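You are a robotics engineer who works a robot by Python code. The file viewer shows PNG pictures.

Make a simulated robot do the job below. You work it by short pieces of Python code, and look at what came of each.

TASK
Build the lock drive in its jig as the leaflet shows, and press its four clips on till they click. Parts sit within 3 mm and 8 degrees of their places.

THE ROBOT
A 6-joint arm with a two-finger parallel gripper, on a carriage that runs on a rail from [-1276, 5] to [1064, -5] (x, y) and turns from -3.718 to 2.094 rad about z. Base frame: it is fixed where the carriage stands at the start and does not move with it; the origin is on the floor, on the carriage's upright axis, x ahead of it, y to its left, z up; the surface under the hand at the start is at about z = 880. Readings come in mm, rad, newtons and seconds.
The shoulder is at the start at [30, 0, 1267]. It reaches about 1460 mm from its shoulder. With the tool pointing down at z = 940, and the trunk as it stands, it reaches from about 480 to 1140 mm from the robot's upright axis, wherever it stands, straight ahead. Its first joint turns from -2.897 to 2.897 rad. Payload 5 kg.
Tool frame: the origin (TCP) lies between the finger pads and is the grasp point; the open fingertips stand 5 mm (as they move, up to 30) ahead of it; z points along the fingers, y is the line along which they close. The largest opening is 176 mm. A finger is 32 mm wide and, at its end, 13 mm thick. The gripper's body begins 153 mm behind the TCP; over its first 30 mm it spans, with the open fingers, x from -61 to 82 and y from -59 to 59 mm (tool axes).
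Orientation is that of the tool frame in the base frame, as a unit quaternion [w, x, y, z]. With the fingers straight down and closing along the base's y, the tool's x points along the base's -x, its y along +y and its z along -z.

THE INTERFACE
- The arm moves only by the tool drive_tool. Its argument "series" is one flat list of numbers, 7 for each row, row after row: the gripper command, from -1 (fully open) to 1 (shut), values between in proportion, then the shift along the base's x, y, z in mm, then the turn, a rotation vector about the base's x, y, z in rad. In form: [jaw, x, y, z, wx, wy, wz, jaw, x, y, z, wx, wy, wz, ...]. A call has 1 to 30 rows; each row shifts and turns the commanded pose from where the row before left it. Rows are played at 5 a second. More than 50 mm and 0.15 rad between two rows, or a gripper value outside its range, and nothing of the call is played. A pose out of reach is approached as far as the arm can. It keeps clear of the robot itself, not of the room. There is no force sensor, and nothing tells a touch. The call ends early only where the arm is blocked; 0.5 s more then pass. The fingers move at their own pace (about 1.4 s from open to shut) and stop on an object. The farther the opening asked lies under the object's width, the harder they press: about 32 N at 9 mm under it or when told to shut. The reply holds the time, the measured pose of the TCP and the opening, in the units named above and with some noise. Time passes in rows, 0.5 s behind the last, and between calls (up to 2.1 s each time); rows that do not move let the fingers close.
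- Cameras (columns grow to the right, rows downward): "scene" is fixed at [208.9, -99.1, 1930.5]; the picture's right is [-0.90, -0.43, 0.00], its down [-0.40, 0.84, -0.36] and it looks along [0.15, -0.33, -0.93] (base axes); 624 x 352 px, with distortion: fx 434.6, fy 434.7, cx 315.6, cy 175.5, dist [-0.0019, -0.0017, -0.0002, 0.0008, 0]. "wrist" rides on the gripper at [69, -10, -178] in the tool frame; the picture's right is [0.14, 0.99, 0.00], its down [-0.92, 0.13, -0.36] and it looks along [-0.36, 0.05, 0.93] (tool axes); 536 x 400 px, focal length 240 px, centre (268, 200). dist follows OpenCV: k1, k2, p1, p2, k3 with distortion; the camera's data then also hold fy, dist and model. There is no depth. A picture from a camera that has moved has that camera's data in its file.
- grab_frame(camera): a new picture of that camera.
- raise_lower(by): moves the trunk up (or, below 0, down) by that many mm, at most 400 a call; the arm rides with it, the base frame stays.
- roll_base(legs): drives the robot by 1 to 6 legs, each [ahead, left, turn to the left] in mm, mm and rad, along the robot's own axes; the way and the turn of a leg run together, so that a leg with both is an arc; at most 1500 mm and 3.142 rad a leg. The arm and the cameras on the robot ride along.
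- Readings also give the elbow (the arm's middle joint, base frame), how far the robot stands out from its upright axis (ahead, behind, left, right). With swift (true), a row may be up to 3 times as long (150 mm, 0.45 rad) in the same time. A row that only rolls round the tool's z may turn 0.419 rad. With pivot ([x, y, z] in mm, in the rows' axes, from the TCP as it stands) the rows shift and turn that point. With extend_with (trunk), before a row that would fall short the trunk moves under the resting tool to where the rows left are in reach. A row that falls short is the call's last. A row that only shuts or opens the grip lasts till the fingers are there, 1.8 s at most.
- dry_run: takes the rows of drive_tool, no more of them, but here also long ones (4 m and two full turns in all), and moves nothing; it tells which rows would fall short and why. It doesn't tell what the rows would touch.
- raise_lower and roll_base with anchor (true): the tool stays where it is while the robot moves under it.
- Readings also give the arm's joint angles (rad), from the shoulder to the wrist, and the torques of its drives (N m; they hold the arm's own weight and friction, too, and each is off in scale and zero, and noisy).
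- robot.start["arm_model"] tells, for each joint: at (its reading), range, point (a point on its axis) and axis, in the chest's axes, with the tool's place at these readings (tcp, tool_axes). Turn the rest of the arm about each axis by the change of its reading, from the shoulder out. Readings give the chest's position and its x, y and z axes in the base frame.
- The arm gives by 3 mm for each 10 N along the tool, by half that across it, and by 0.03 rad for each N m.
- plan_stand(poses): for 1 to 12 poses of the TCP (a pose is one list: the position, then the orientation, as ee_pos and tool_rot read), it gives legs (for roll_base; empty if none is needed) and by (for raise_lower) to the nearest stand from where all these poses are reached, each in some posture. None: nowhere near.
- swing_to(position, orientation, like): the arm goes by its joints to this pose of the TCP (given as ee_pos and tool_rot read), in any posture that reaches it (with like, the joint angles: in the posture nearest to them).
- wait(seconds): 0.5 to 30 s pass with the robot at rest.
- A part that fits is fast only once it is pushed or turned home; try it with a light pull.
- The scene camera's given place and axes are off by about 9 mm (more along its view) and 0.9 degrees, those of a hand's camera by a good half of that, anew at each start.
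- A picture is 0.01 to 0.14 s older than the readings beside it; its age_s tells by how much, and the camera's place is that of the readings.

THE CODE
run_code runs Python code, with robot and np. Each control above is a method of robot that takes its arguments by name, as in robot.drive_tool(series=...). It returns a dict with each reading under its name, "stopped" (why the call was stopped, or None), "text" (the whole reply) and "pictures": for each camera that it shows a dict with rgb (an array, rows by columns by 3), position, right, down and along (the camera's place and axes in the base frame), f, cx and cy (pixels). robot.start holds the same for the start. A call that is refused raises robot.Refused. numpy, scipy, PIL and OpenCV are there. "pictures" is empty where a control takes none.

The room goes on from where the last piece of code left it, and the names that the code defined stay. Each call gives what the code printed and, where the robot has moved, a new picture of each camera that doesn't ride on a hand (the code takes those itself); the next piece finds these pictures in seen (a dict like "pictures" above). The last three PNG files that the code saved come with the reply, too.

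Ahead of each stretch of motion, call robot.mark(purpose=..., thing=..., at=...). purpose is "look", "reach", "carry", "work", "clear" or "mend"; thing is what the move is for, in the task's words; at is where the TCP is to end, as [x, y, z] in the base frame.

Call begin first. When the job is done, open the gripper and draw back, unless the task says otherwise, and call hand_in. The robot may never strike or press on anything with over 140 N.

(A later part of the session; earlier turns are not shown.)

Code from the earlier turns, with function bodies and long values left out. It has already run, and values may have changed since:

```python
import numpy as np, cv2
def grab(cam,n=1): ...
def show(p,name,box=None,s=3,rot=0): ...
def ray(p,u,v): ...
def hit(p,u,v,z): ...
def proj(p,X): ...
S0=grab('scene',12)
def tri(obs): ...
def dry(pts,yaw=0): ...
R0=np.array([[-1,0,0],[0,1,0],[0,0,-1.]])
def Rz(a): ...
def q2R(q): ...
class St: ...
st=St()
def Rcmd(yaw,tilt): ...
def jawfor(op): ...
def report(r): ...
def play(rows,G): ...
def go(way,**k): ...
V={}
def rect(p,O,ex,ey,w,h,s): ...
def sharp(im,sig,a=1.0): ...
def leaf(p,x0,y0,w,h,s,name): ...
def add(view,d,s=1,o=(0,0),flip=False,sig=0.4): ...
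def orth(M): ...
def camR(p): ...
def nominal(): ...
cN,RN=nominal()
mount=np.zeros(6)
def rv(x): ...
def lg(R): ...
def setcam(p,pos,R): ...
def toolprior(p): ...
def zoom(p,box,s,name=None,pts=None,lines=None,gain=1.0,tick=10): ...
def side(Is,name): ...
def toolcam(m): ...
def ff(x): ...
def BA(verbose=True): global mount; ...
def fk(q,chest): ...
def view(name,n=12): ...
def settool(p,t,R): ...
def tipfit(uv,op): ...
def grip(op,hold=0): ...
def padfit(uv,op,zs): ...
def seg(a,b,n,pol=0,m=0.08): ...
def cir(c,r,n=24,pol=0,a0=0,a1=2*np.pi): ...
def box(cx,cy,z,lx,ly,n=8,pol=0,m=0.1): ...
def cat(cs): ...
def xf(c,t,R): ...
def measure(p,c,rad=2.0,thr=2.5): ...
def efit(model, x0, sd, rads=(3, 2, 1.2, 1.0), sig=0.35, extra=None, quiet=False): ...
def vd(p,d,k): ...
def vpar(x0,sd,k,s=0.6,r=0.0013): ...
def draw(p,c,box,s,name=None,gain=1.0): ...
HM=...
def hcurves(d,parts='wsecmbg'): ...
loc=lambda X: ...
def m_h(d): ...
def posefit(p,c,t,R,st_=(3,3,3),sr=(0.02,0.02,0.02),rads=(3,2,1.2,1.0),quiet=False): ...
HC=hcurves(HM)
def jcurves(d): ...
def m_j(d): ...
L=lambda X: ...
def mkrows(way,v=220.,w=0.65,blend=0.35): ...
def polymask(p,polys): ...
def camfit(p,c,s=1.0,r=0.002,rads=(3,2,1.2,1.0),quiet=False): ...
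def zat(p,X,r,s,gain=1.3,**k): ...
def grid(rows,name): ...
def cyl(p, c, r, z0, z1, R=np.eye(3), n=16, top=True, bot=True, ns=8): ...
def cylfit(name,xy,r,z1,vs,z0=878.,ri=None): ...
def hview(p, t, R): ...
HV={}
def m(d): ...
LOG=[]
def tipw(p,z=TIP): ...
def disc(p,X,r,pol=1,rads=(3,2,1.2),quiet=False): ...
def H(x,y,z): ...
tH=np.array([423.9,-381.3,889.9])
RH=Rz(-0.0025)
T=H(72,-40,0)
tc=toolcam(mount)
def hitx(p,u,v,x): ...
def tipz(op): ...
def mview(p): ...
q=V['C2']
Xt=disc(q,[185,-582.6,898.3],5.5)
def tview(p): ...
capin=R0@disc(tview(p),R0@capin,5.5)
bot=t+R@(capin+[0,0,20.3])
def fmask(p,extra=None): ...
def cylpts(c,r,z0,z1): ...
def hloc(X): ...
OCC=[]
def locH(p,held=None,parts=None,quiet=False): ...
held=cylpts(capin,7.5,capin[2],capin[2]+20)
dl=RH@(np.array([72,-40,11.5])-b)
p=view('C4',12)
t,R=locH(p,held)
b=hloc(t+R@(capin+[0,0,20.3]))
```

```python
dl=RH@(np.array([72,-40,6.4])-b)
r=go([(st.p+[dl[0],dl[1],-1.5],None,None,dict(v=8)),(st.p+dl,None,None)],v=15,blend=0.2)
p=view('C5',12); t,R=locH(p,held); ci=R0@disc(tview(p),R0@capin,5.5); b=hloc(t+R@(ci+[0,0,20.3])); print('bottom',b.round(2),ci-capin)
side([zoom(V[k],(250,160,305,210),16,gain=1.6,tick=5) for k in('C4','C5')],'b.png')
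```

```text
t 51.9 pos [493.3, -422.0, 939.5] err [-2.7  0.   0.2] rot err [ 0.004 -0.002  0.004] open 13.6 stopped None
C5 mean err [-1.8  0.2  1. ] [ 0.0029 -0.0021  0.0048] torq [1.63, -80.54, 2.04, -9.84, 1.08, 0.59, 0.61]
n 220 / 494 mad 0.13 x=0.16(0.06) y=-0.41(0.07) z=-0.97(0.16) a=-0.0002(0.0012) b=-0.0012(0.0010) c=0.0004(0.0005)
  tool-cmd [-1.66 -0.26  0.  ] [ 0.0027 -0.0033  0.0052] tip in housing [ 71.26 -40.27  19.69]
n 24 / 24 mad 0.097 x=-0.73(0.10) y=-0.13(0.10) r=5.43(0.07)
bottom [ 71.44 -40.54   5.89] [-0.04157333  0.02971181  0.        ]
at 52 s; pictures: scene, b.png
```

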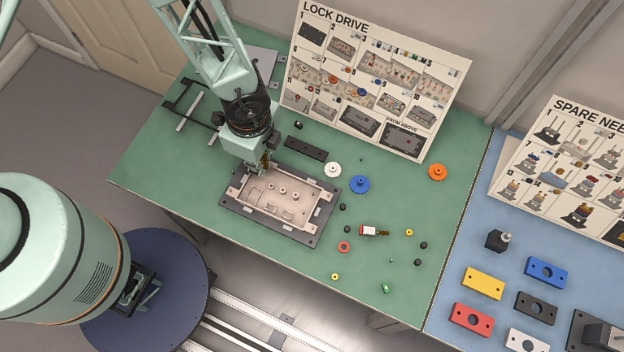

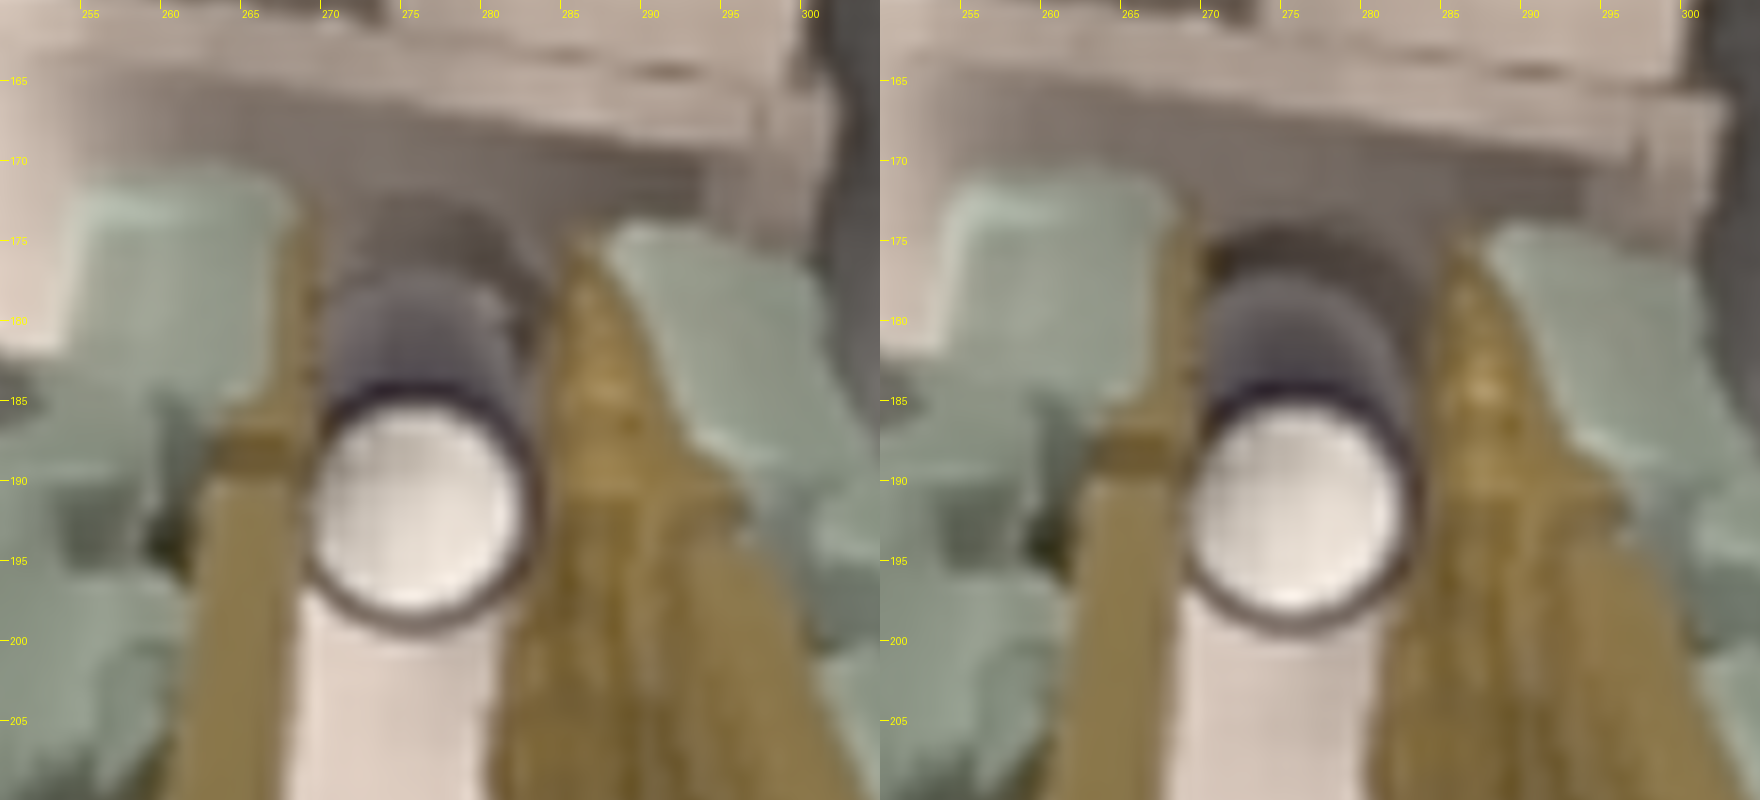

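```python
p=view('C6',12); print(p['age_s'],V['C5']['age_s'],p['raw'][0],V['C5']['raw'][0]); t,R=locH(p,held)
for k in('C0','C1'): 
    pass
grid([[zat(V['C0'],[175,-395,890],45,10),zat(V['C1'],[175,-395,890],45,10)],[zat(V['J2'],[175,-395,890],30,15),zat(V['start'],[175,-395,890],30,15)]],'a.png')
```

```text
C6 mean err [-1.8  0.2  1. ] [ 0.0029 -0.0021  0.0048] torq [1.63, -80.54, 2.04, -9.84, 1.08, 0.59, 0.61]
0.118 0.118 [ 563.7 -411.8 1119.3] [ 563.7 -411.8 1119.3]
n 221 / 494 mad 0.125 x=0.16(0.06) y=-0.41(0.07) z=-0.97(0.16) a=-0.0002(0.0012) b=-0.0012(0.0010) c=0.0004(0.0005)
  tool-cmd [-1.66 -0.26  0.  ] [ 0.0027 -0.0032  0.0052] tip in housing [ 71.26 -40.27  19.69]
at 52 s; pictures: a.png
```

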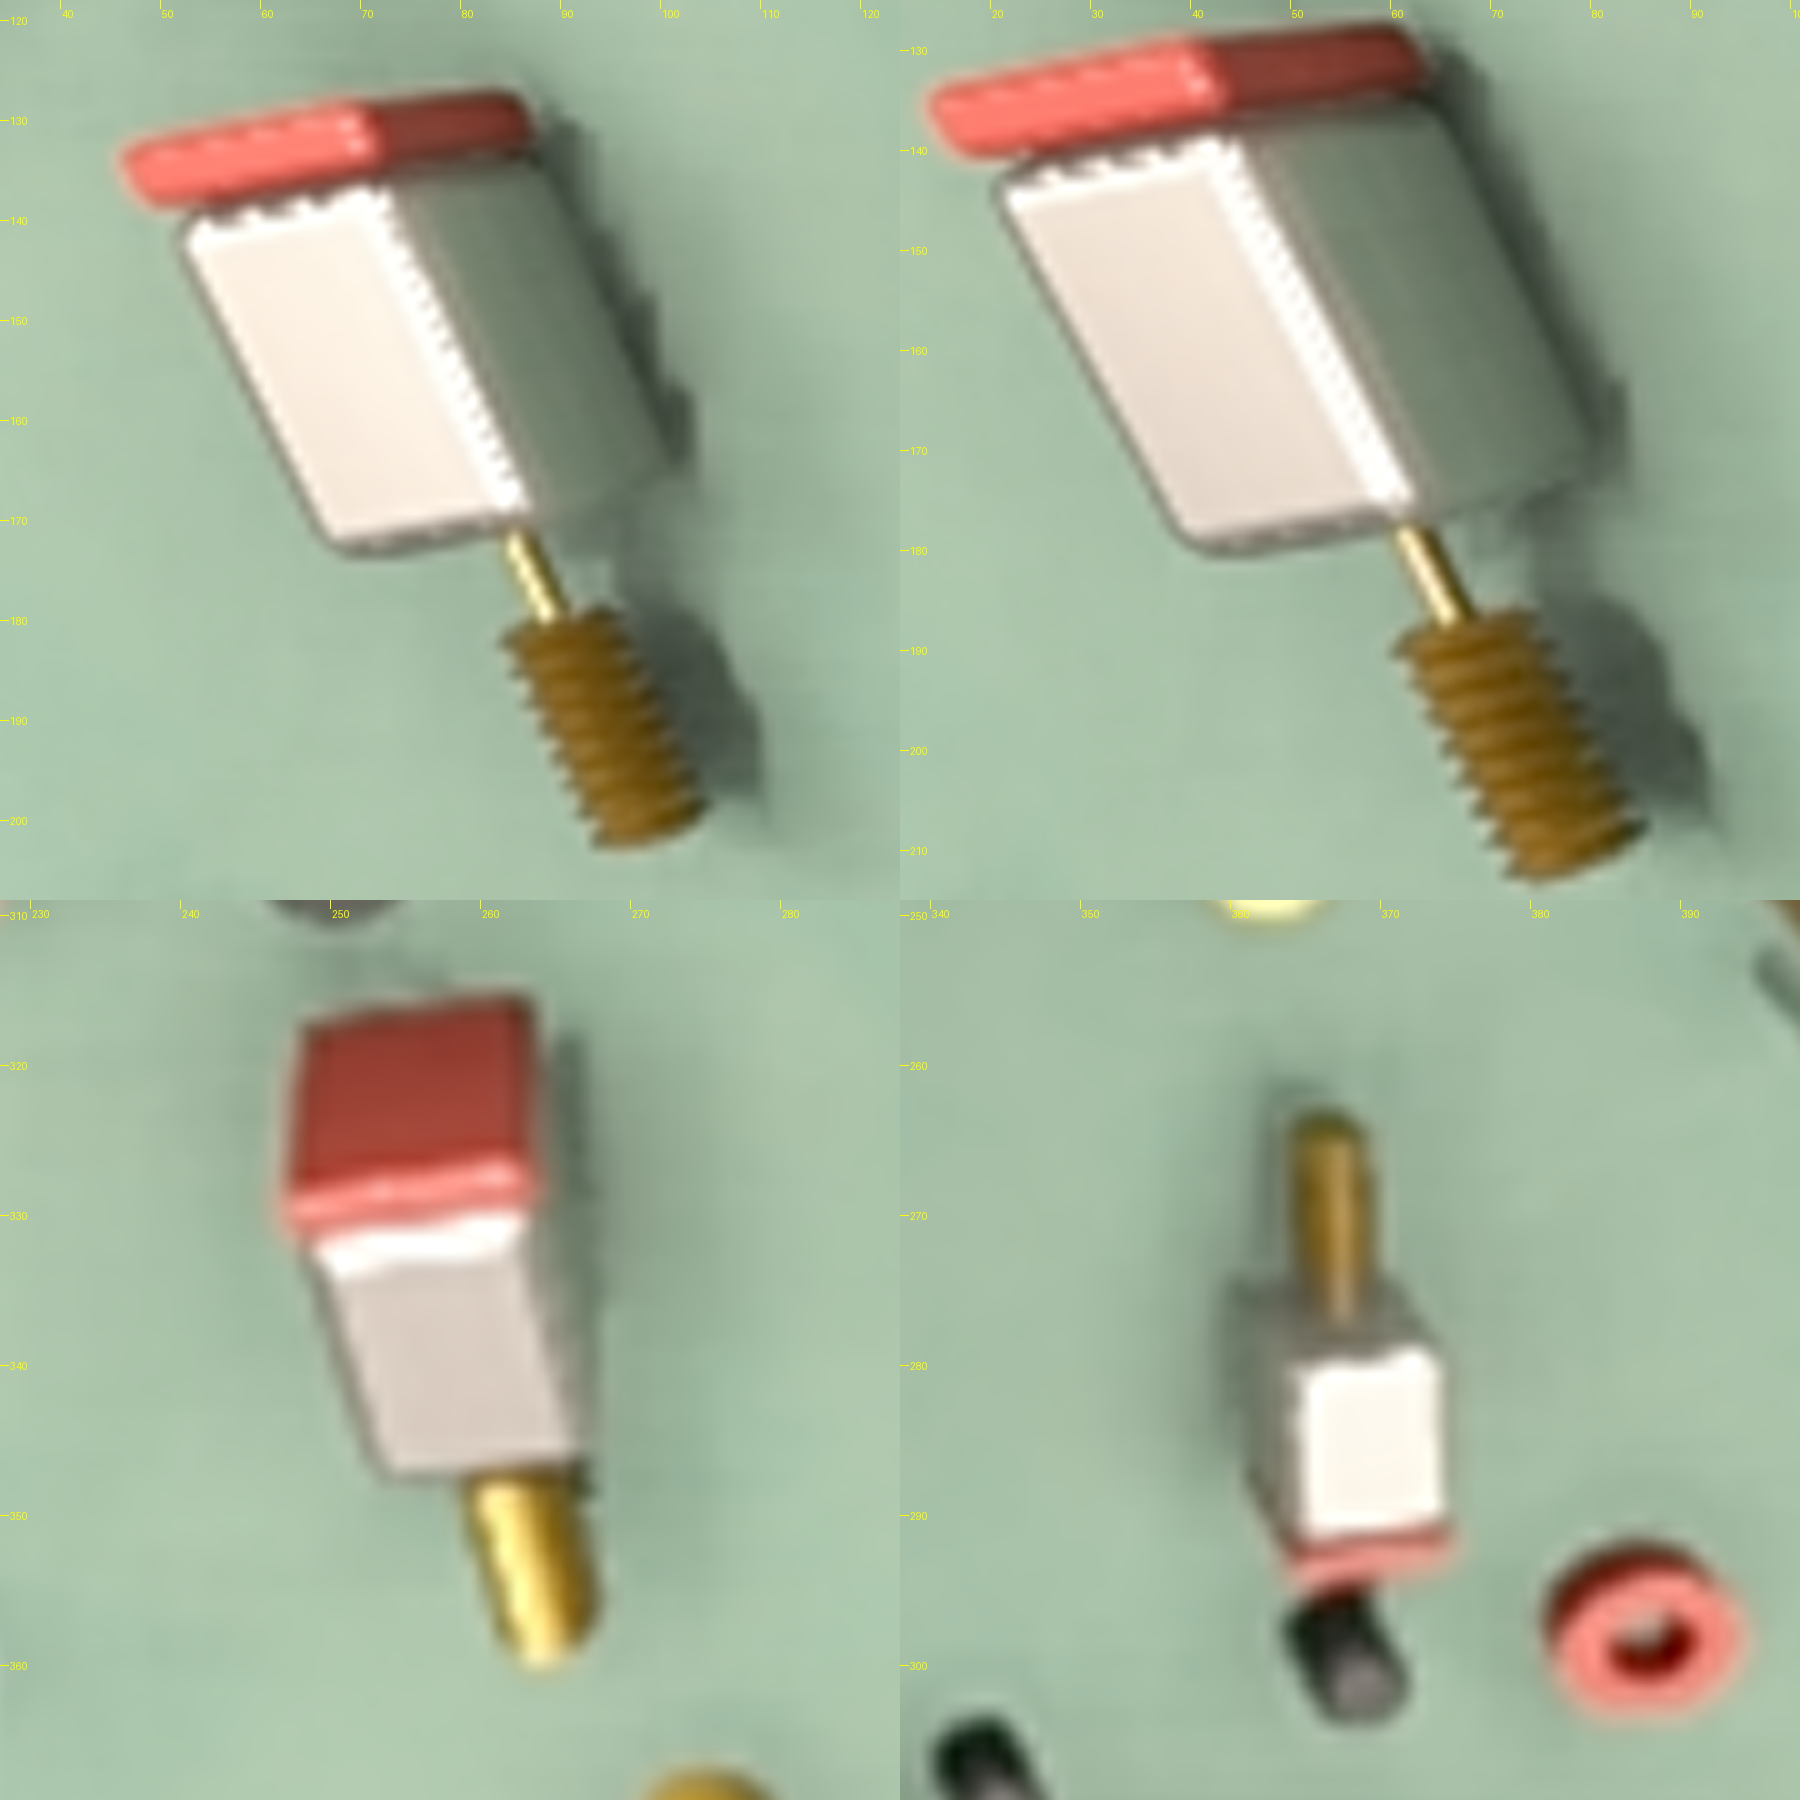

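```python
def boxv(x0,x1,y0,y1,z0,z1): return np.array([[x,y,z] for x in(x0,x1) for y in(y0,y1) for z in(z0,z1)],float)
def hullidx(p,X):
    return cv2.convexHull(proj(p,X).astype(np.float32),returnPoints=False)[:,0]
def hullc(X,idx,n=8,m=0.2,skip=()): return cat([seg(X[a],X[b],n,0,m) for a,b in zip(idx,np.roll(idx,-1)) if (a,b) not in skip and (b,a) not in skip])
def m(d):
    o=[]
    for k in('H2','H3','J0','J1'):
        o.append((HV[k],cat(box(59,30,9,d['mx'],d['my'],10,-1,0.15)+box(5,38.1,8.6,d['bx'],d['by'],8,-1,0.15)+box(-40,38.1,8.6,d['bx'],d['by'],8,-1,0.15))))
    return o
dP=efit(m,dict(mx=25,my=41.3,bx=23,by=13),dict(mx=2,my=2,bx=2,by=2),rads=(1.2,1,1))
for n,obs in dict(tip=[('C0',98.8,200.5),('J2',264.2,357.5),('start',366.5,265.5)],capTL=[('C0',45.7,133),('C1',13.5,134),('J2',246.6,328.5)],capBR=[('C0',85.3,126.8),('C1',62,127),('J2',263.4,315)],bodyTL=[('C0',67.8,174),('C1',39.7,181),('J2',253,347.7)]).items(): print(n,tri([(V[k],u,v) for k,u,v in obs]))
draw(*m(dP)[3],(205,80,295,255),10,'a.png')
```

```text
n 416 / 416 mad 0.138 mx=26.02(0.06) my=41.88(0.07) bx=23.83(0.07) by=14.06(0.07)
tip (array([ 139.5765288 , -409.1789315 ,  890.21494259]), [array([-0.3, -0.8]), array([0.5, 0.3]), array([ 0.2, -0.3])])
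capTL (array([ 202.80337539, -375.08840055,  897.96202214]), [array([ 0., -1.]), array([1.5, 0.3]), array([-0.5,  0.7])])
capBR (array([ 209.86619277, -397.09546655,  878.41091856]), [array([ 0.4, -0.9]), array([0.9, 0.2]), array([-0.6,  0.7])])
bodyTL (array([ 166.59695158, -388.14339445,  897.79562398]), [array([-0.5, -0.8]), array([ 2. , -0.1]), array([-0.5,  0.8])])
at 52 s; pictures: a.png
```

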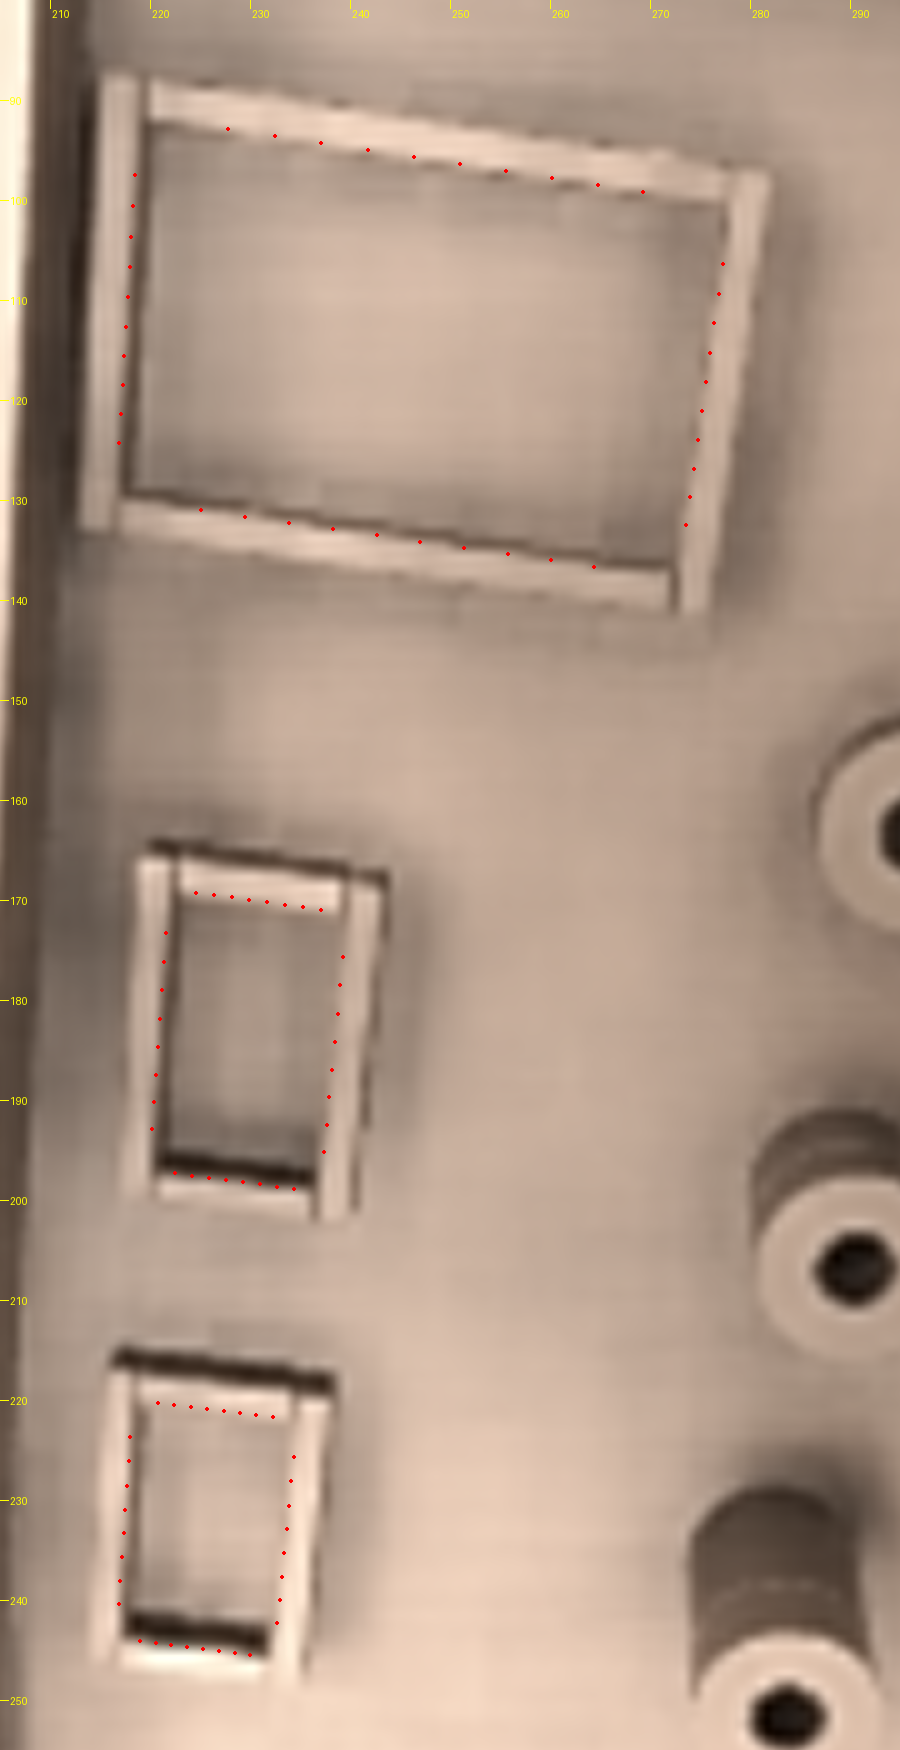

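```python
robot.mark(purpose='clear',thing='capacitor',at=[496,-422,975])
r=grip(22)
robot.mark(purpose='reach',thing='motor',at=[185,-393.6,916])
M=np.array([186.3,-393.3])
r=go([(st.p+[0,0,14],None,None,dict(v=90)),(st.p+[-10,0,42],None,None),((M[0]+25,M[1],980),-2.80,38),((M[0],M[1],968),None,None),((M[0],M[1],946),None,None,dict(v=110))])
p=view('M0',12); zoom(p,(130,0,420,300),5,'a.png')
zat(grab('scene',6)|{k:S0[k] for k in('position','right','down','along')},tH,70,10,name='b.png')
```

```text
t 52.4 pos [493.3, -421.9, 939.9] err [-2.7  0.1  0.6] rot err [0.002 0.    0.004] open 21.5 stopped None
t 55.3 pos [184.0, -393.2, 945.7] err [-2.3  0.1 -0.3] rot err [-0.001  -0.0063  0.0042] open 37.6 stopped None
M0 mean err [-2.   0.6  0.1] [-0.0001 -0.0059  0.0028] torq [0.23, -102.06, 1.59, -21.09, 0.75, 0.62, 0.99]
at 55 s; pictures: scene, a.png, b.png
```

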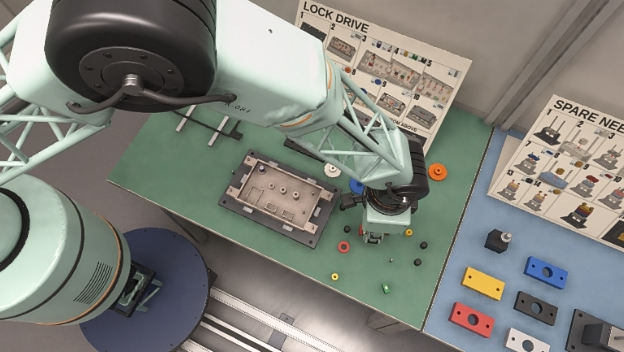

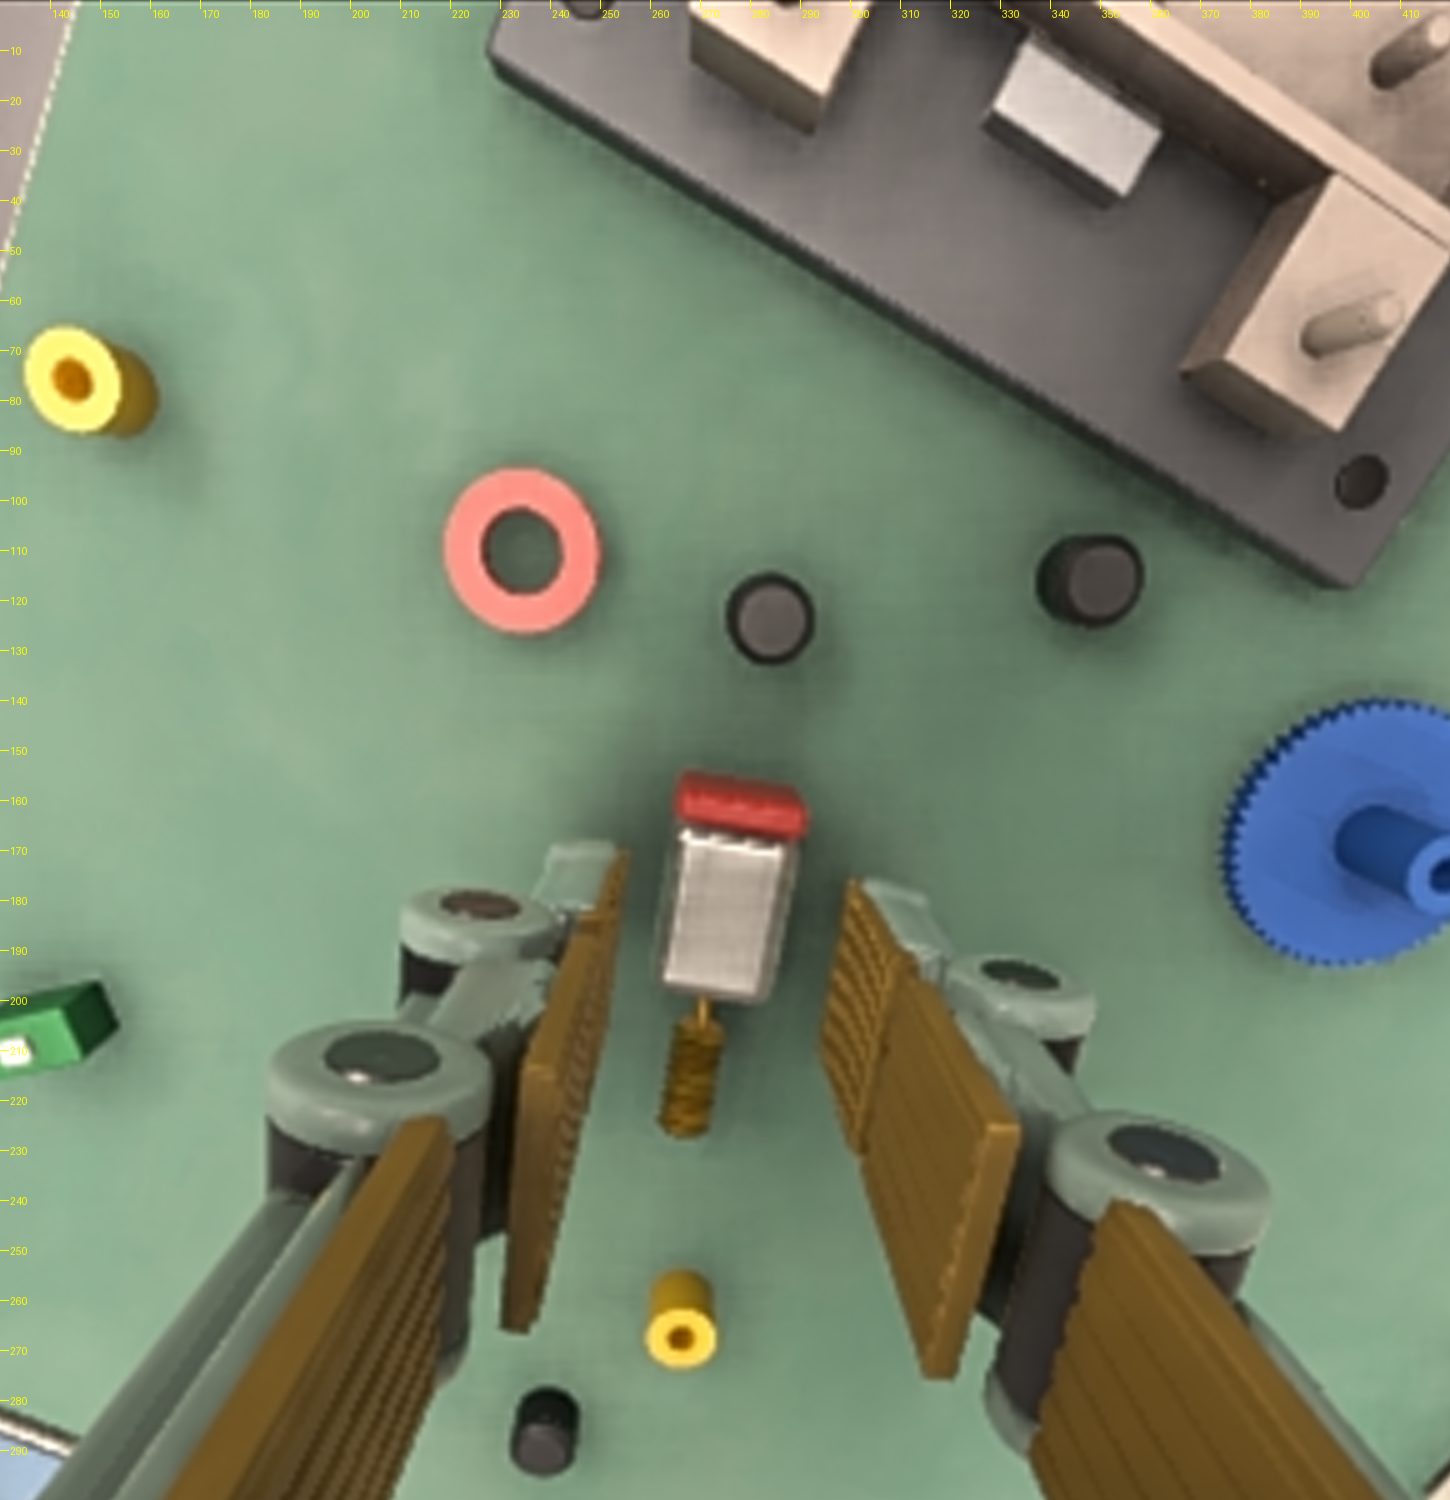

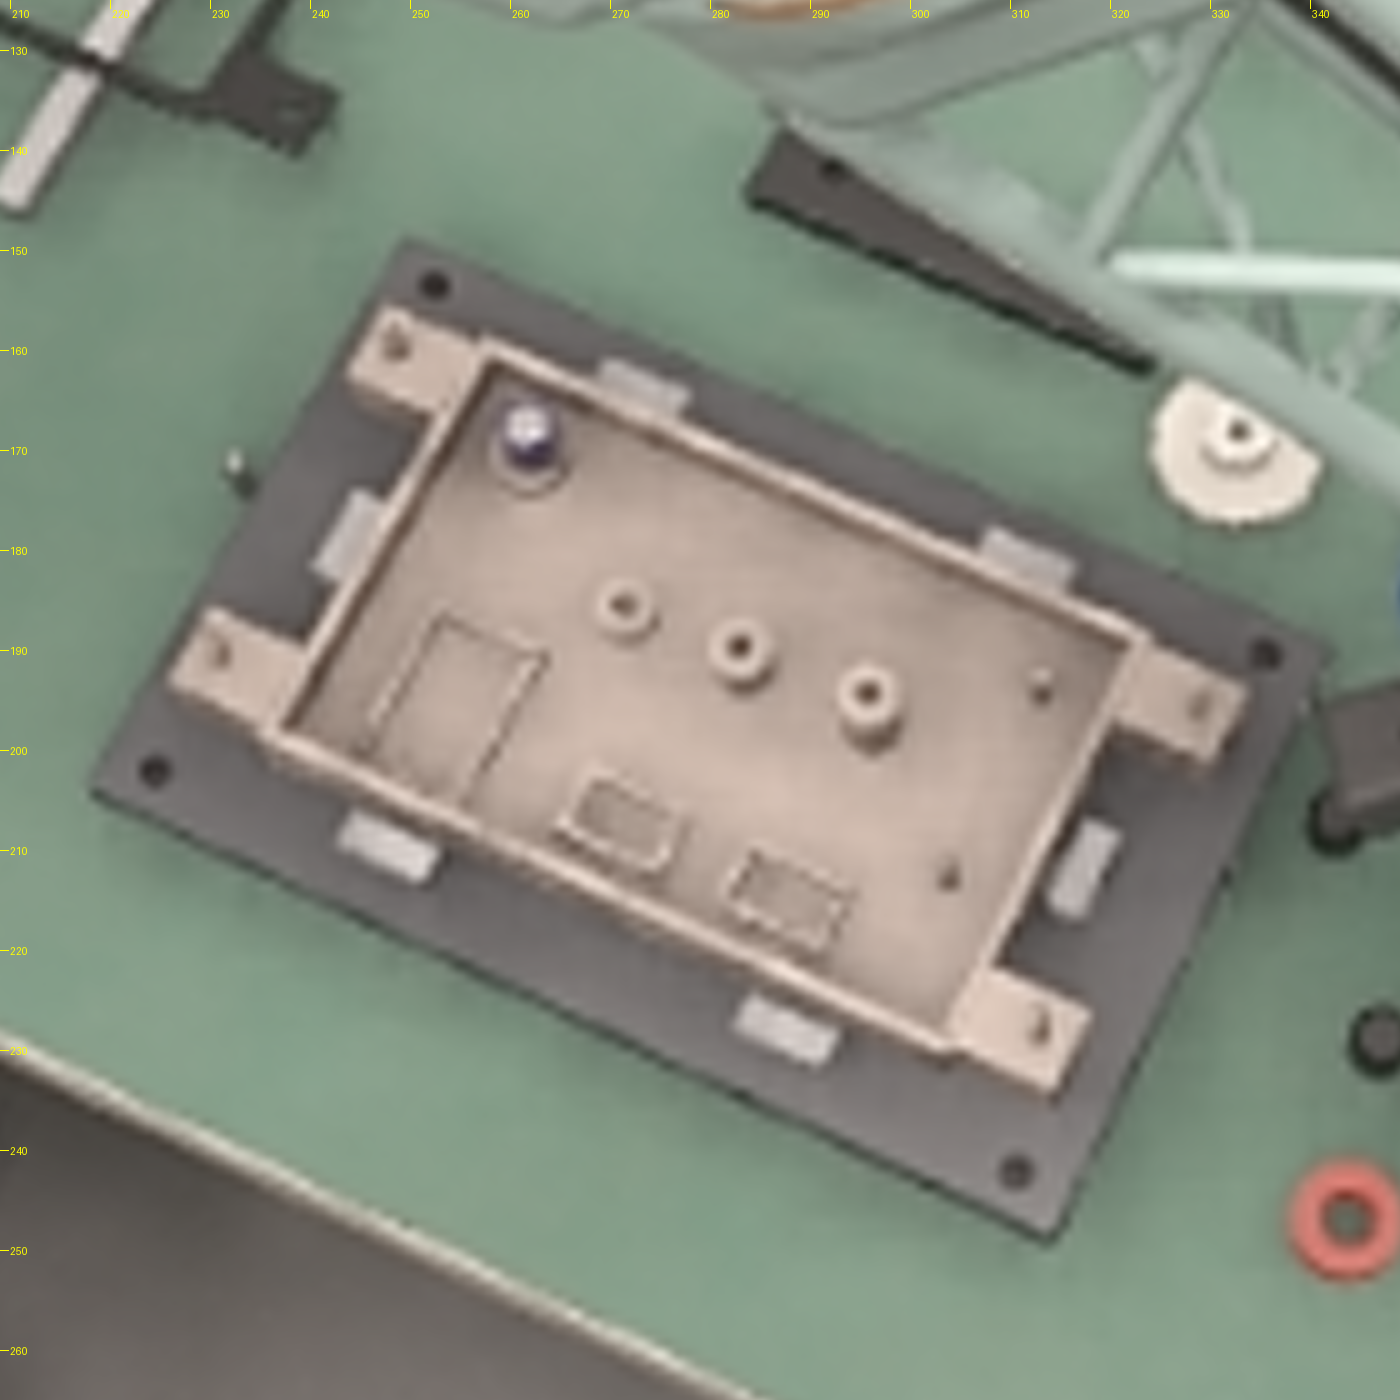

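```python
# motor frame: +x toward the red cap, origin under the middle of the 40 mm block
def motc(p,d,t,R,kind):
    w,h,a,b=d['w']/2,d['h'],d['a'],d['b']
    if kind=='top':
        c=[seg([a,-w+3,0.3],[a,w-3,0.3],10),seg([-b,-w+4,h-0.6],[-b,w-4,h-0.6],10),seg([a-1,w,h-3],[a-5,w,h-3],4),seg([a-1,-w,h-3],[a-5,-w,h-3],4),seg([-b+3,w,h-2.5],[a-8,w,h-2.5],12),seg([-b+3,-w,h-2.5],[a-8,-w,h-2.5],12)]
    elif kind=='side':
        c=[seg([-b+3,-w+.7,h-.7],[a-8,-w+.7,h-.7],12),seg([-b,-w+4,h-0.6],[-b,w-4,h-0.6],10),seg([a-.3,-w+3,h-.3],[a-.3,w-3,h-.3],10),seg([a,w-.3,3],[a,w-.3,h-3],8),seg([-b+3,w-.7,.7],[a-8,w-.7,.7],12)]
    elif kind=='end':
        c=[seg([a,-w+3,0.3],[a,w-3,0.3],10),seg([-b,-w+4,h-0.6],[-b,w-4,h-0.6],10),seg([a,-w,3],[a,-w,h-3],8),seg([a,w,3],[a,w,h-3],8)]
    return xf(cat(c),t,R)
x0=dict(w=24,h=20,a=20,b=20,X=187.4,Y=-392.8,A=0.34,Z=878); sd=dict(w=1,h=1,b=1,X=2,Y=2,A=0.03,Z=0.4)
km=dict(M0='top',C0='side',C1='side',J2='end',J0='end')
for k in km: V[k].pop('mask',None); vpar(x0,sd,k+'_',0.6 if k!='M0' else 0.01,0.001)
def m(d): return [(vd(V[k],d,k+'_'),motc(V[k],d,np.array([d['X'],d['Y'],d['Z']]),Rz(d['A']),kind)) for k,kind in km.items()]
dM=efit(m,x0,sd,rads=(2.5,1.5,1.2))
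o=[zat(p,[180,-395,890],40,8,pts=proj(p,c[0])) for p,c in m(dM)]; grid([o[:3],o[3:]],'a.png')
print(tipw(V['M0']),lg(V['M0']['T'][1]@R0.T))
```

```text
n 225 / 228 mad 0.128 w=21.16(0.10) h=19.62(0.15) b=20.02(0.11) X=187.95(0.13) Y=-392.83(0.09) A=0.3237(0.0041) Z=877.90(0.30) M0_x=0.0001(0.0100) M0_y=0.0000(0.0100) M0_z=0.0000(0.0100) M0_a=0.0000(0.0010) M0_b=-0.0001(0.0010) M0_c=-0.0001(0.0010) C0_x=0.52(0.24) C0_y=-0.48(0.40) C0_z=-0.68(0.45) C0_a=-0.0001(0.0010) C0_b=0.0001(0.0010) C0_c=-0.0002(0.0010) C1_x=-0.60(0.24) C1_y=0.48(0.40) C1_z=-0.11(0.43) C1_a=0.0000(0.0010) C1_b=0.0000(0.0010) C1_c=0.0004(0.0010) J2_x=-0.08(0.48) J2_y=-0.31(0.27) J2_z=0.64(0.44) J2_a=-0.0001(0.0010) J2_b=0.0006(0.0009) J2_c=0.0002(0.0009) J0_x=-0.13(0.50) J0_y=0.13(0.25) J0_z=0.25(0.42) J0_a=-0.0000(0.0010) J0_b=0.0003(0.0009) J0_c=-0.0000(0.0009)
[ 184.84054747 -392.12500787  916.36394889] [ 0.00823823 -0.00160319 -2.79717359]
at 55 s; pictures: a.png
```

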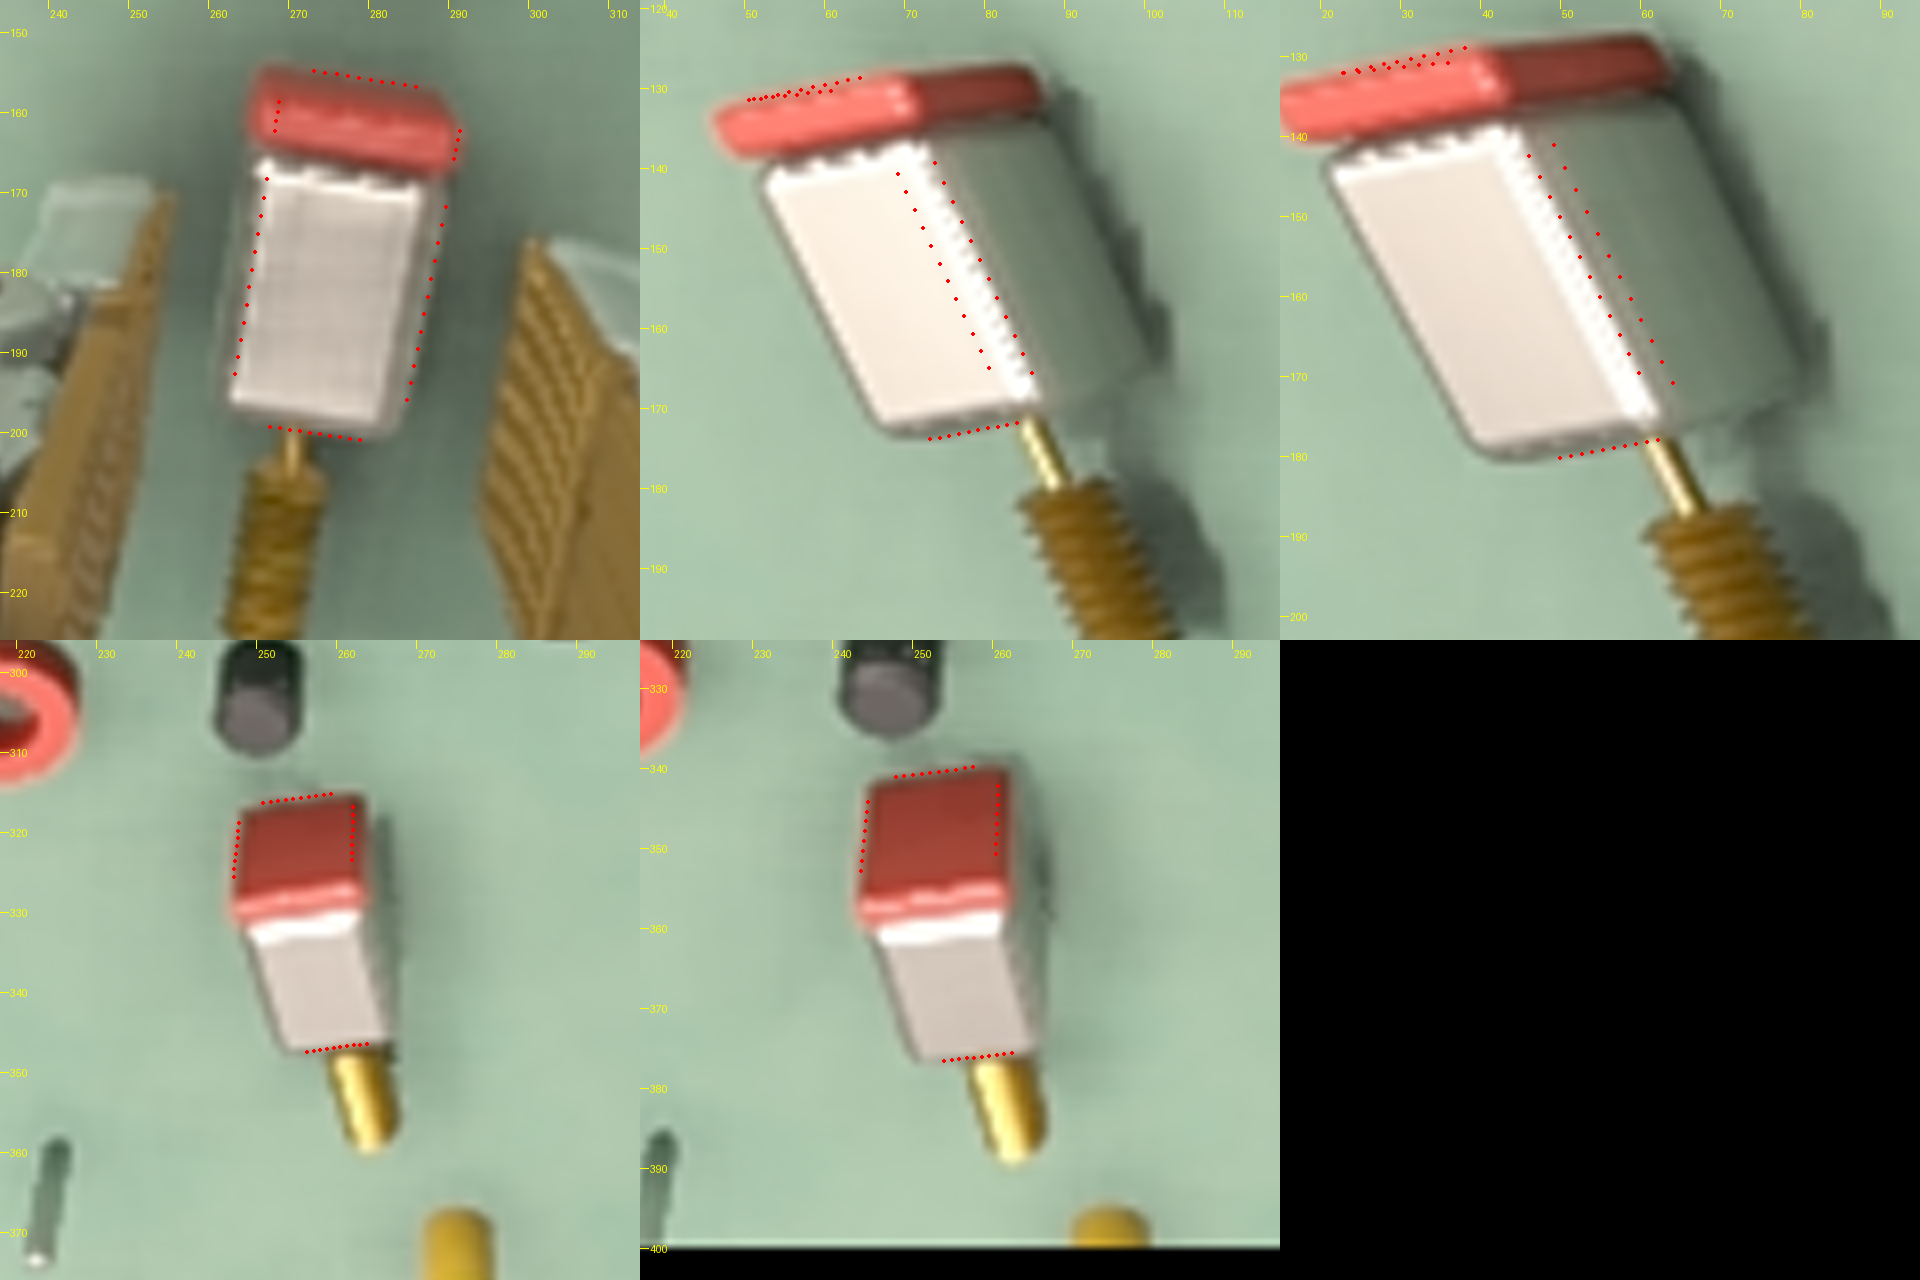

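```python
def motc(p,d,t,R,kind):
    w,h,a,b=d['w']/2,d['h'],d['a'],d['b']
    if kind=='top':
        c=[seg([a,-w+3,0.3],[a,w-3,0.3],10),seg([-b,-w+4,h-0.6],[-b,w-4,h-0.6],10),seg([a-1,w,h-3],[a-5,w,h-3],6),seg([a-1,-w,h-3],[a-5,-w,h-3],6),seg([-b-9,d['wr'],h/2],[-b-28,d['wr'],h/2],10),seg([-b-9,-d['wr'],h/2],[-b-28,-d['wr'],h/2],10)]
    elif kind=='side':
        c=[seg([-b+3,w-.7,h-.7],[a-8,w-.7,h-.7],12),seg([-b,-w+4,h-0.6],[-b,w-4,h-0.6],10),seg([a-.3,-w+3,h-.3],[a-.3,w-3,h-.3],10),seg([a,-w+.3,3],[a,-w+.3,h-3],8)]
    elif kind=='end':
        c=[seg([a,-w+3,0.3],[a,w-3,0.3],10),seg([-b,-w+4,h-0.6],[-b,w-4,h-0.6],10),seg([a,-w,3],[a,-w,h-3],8),seg([a,w,3],[a,w,h-3],8)]
    return xf(cat(c),t,R)
x0.update(X=187.6,Y=-391.8,w=24.5,wr=5); sd['wr']=1
dM=efit(m,x0,sd,rads=(1.5,1.2,1.2))
o=[zat(p,[180,-395,890],40,8,pts=proj(p,c[0])) for p,c in m(dM)]; grid([o[:3],o[3:]],'a.png')
```

```text
n 190 / 204 mad 0.115 w=23.76(0.18) h=18.84(0.21) b=20.15(0.12) X=187.38(0.13) Y=-391.33(0.11) A=0.3242(0.0026) Z=877.86(0.31) M0_x=0.0001(0.0100) M0_y=-0.0001(0.0100) M0_z=0.0000(0.0100) M0_a=-0.0000(0.0010) M0_b=-0.0001(0.0010) M0_c=-0.0003(0.0010) C0_x=0.23(0.25) C0_y=0.42(0.42) C0_z=0.06(0.45) C0_a=0.0001(0.0010) C0_b=-0.0001(0.0010) C0_c=0.0000(0.0010) C1_x=-0.33(0.25) C1_y=-0.51(0.44) C1_z=-0.39(0.42) C1_a=-0.0002(0.0010) C1_b=-0.0001(0.0010) C1_c=0.0003(0.0010) J2_x=-0.15(0.48) J2_y=-0.07(0.29) J2_z=0.37(0.44) J2_a=-0.0000(0.0010) J2_b=0.0003(0.0009) J2_c=0.0000(0.0009) J0_x=-0.23(0.50) J0_y=0.49(0.27) J0_z=0.19(0.42) J0_a=0.0001(0.0010) J0_b=0.0001(0.0009) J0_c=-0.0003(0.0009) wr=5.25(0.09)
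at 55 s; pictures: a.png
```

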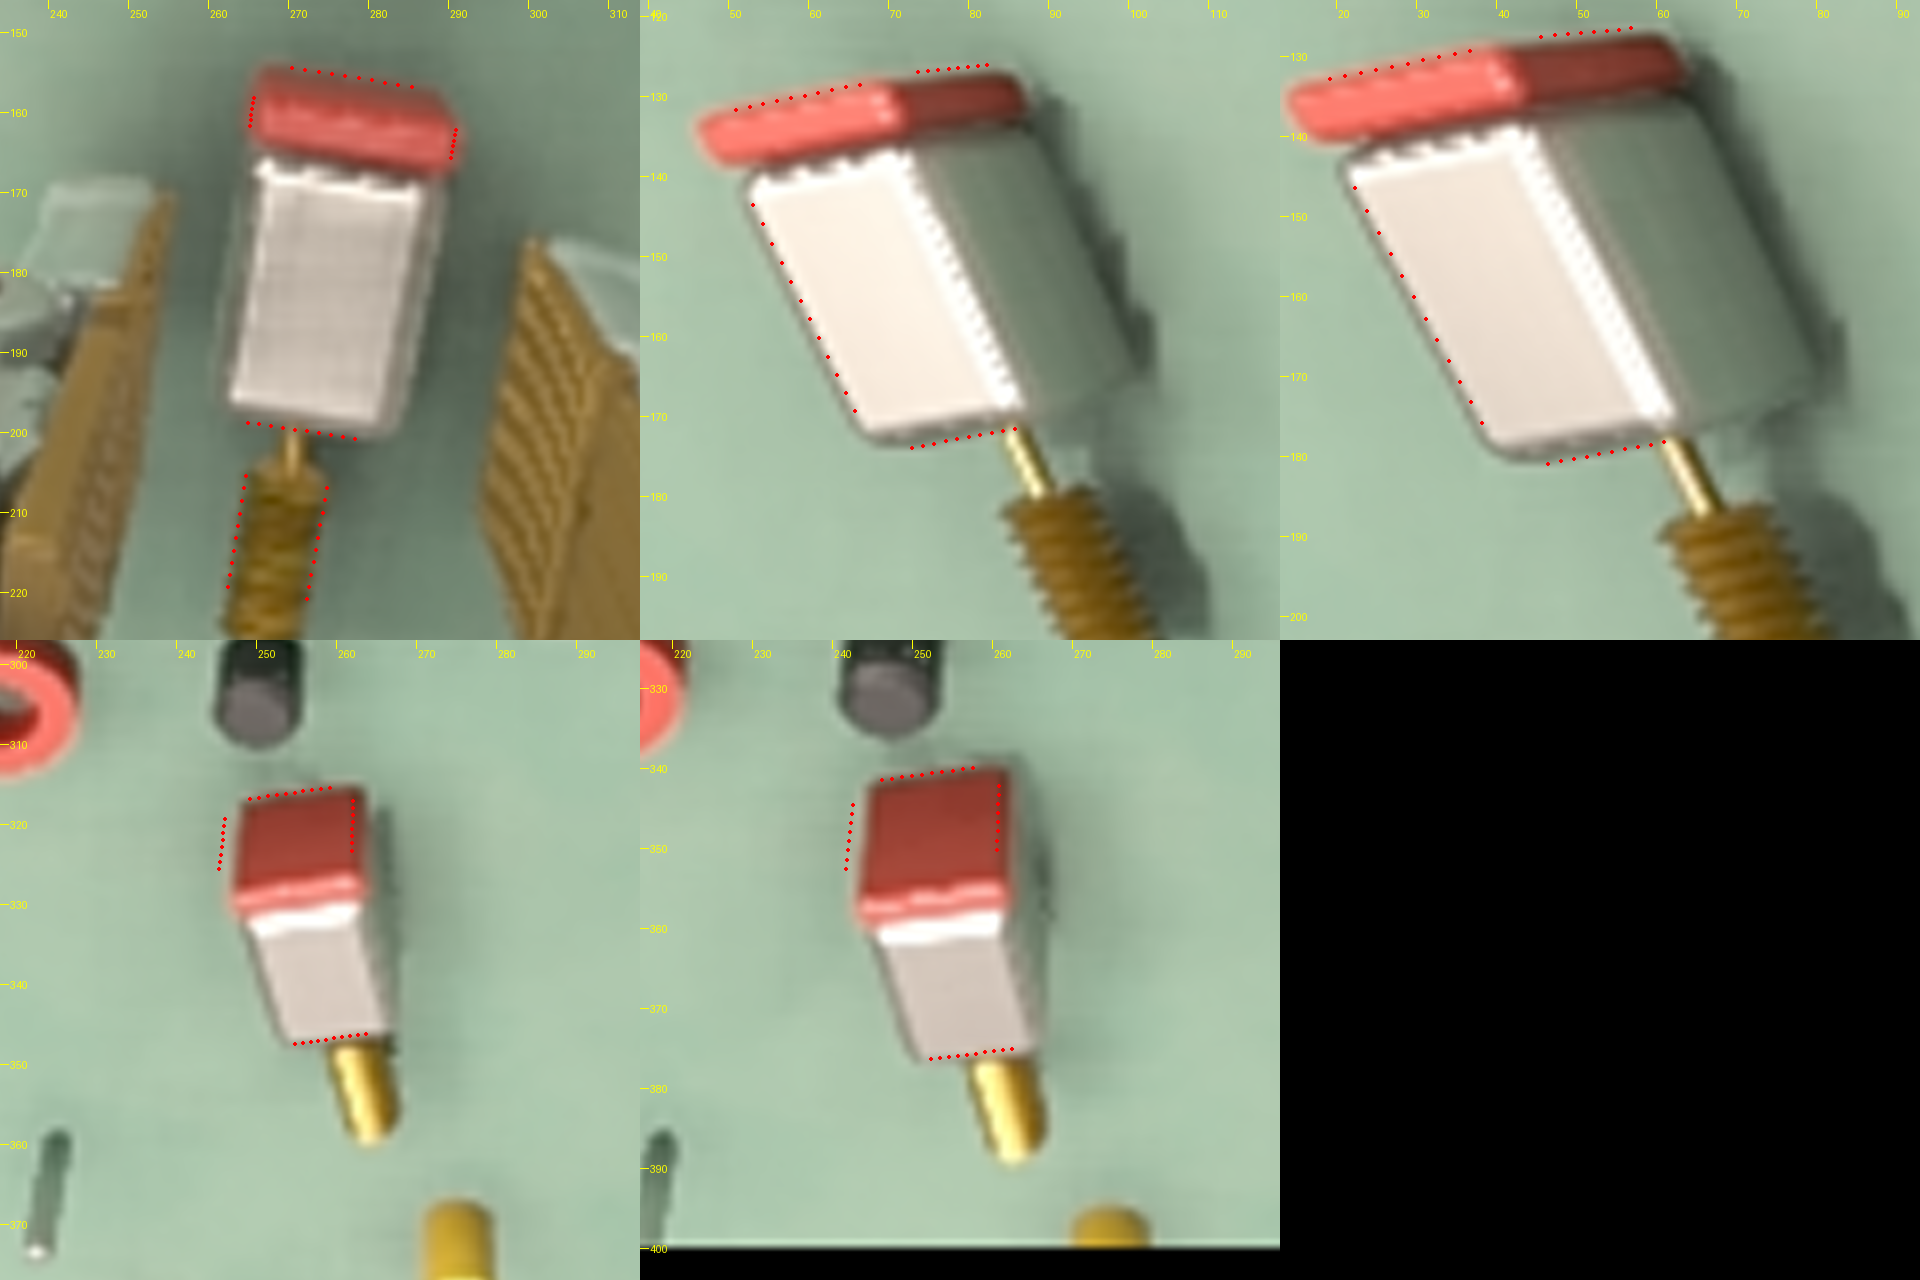

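```python
p=V['M0']; A=dM['A']; tg=np.array([dM['X']-2*np.cos(A),dM['Y']-2*np.sin(A),887]); dl=tg-tipw(p)
def yawof(R): e=R@R0.T; return np.arctan2(e[1,0],e[0,0])
def wrap(a): return (a+np.pi)%(2*np.pi)-np.pi
dy=wrap(A-np.pi-yawof(p['T'][1])); print(dl,dy)
r=go([(st.p+[dl[0],dl[1],-10],st.yaw+dy,None),(st.p+dl,None,None)],v=70)
r=grip(14)
p=view('M1',10)
MC=motc(p,dict(dM,h=19.3),np.zeros(3),np.eye(3),'top')
tm,Rm=posefit(p,MC,np.array([dM['X'],dM['Y'],878]),Rz(A),st_=(2,2,0.01),sr=(0.001,0.001,0.03),rads=(2,1.2,1.2))
t,R=p['T']; motin=(R.T@(tm-t),R.T@Rm); print(motin[0],yawof(R),np.arctan2(Rm[1,0],Rm[0,0]))
draw(p,xf(MC,tm,Rm),(235,150,320,245),10,'b.png',1.3)
robot.mark(purpose='carry',thing='motor',at=[483,-353.5,933])
T=H(59,28,0)
r=go([(st.p+[0,0,25],None,None,dict(v=110)),((215,-388,980),None,None),((T[0]-10,T[1],980),-np.pi/2-0.005,None),((T[0],T[1],970),None,None),((T[0],T[1],951),None,None,dict(v=110))])
p=view('M2',12); zoom(p,(100,60,440,340),5,'a.png',tick=10)
```

```text
[  0.6394373    0.16164639 -29.36394889] -0.020240267751372887
t 56.3 pos [186.6, -392.7, 917.9] err [-0.3  0.4  1.3] rot err [ 0.0029 -0.0056  0.002 ] open 37.6 stopped None
t 57.1 pos [186.6, -392.8, 917.9] err [-0.3  0.3  1.3] rot err [ 0.001  -0.0059  0.002 ] open 23.8 stopped None
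M1 mean err [-0.5  0.3  0.8] [ 0.0007 -0.0053  0.0012] torq [1.02, -102.31, 0.59, -20.69, 0.81, 0.45, 0.78]
n 52 / 52 mad 0.232 x=0.37(0.09) y=-0.52(0.09) z=-0.0003(0.0100) a=-0.0000(0.0010) b=0.0001(0.0010) c=0.0015(0.0026)
[ 1.32320531 -0.59733282 39.45023189] -2.8189936502193915 0.3256975348247478
t 60.6 pos [481.8, -353.3, 952.7] err [-1.2  0.1  1.7] rot err [ 0.0043  0.0042 -0.0007] open 23.8 stopped None
M2 mean err [-1.   0.3  1.9] [ 0.0044  0.0051 -0.0002] torq [1.65, -75.77, 0.86, -8.92, 1.02, 0.56, 0.95]
at 61 s; pictures: scene, b.png, a.png
```

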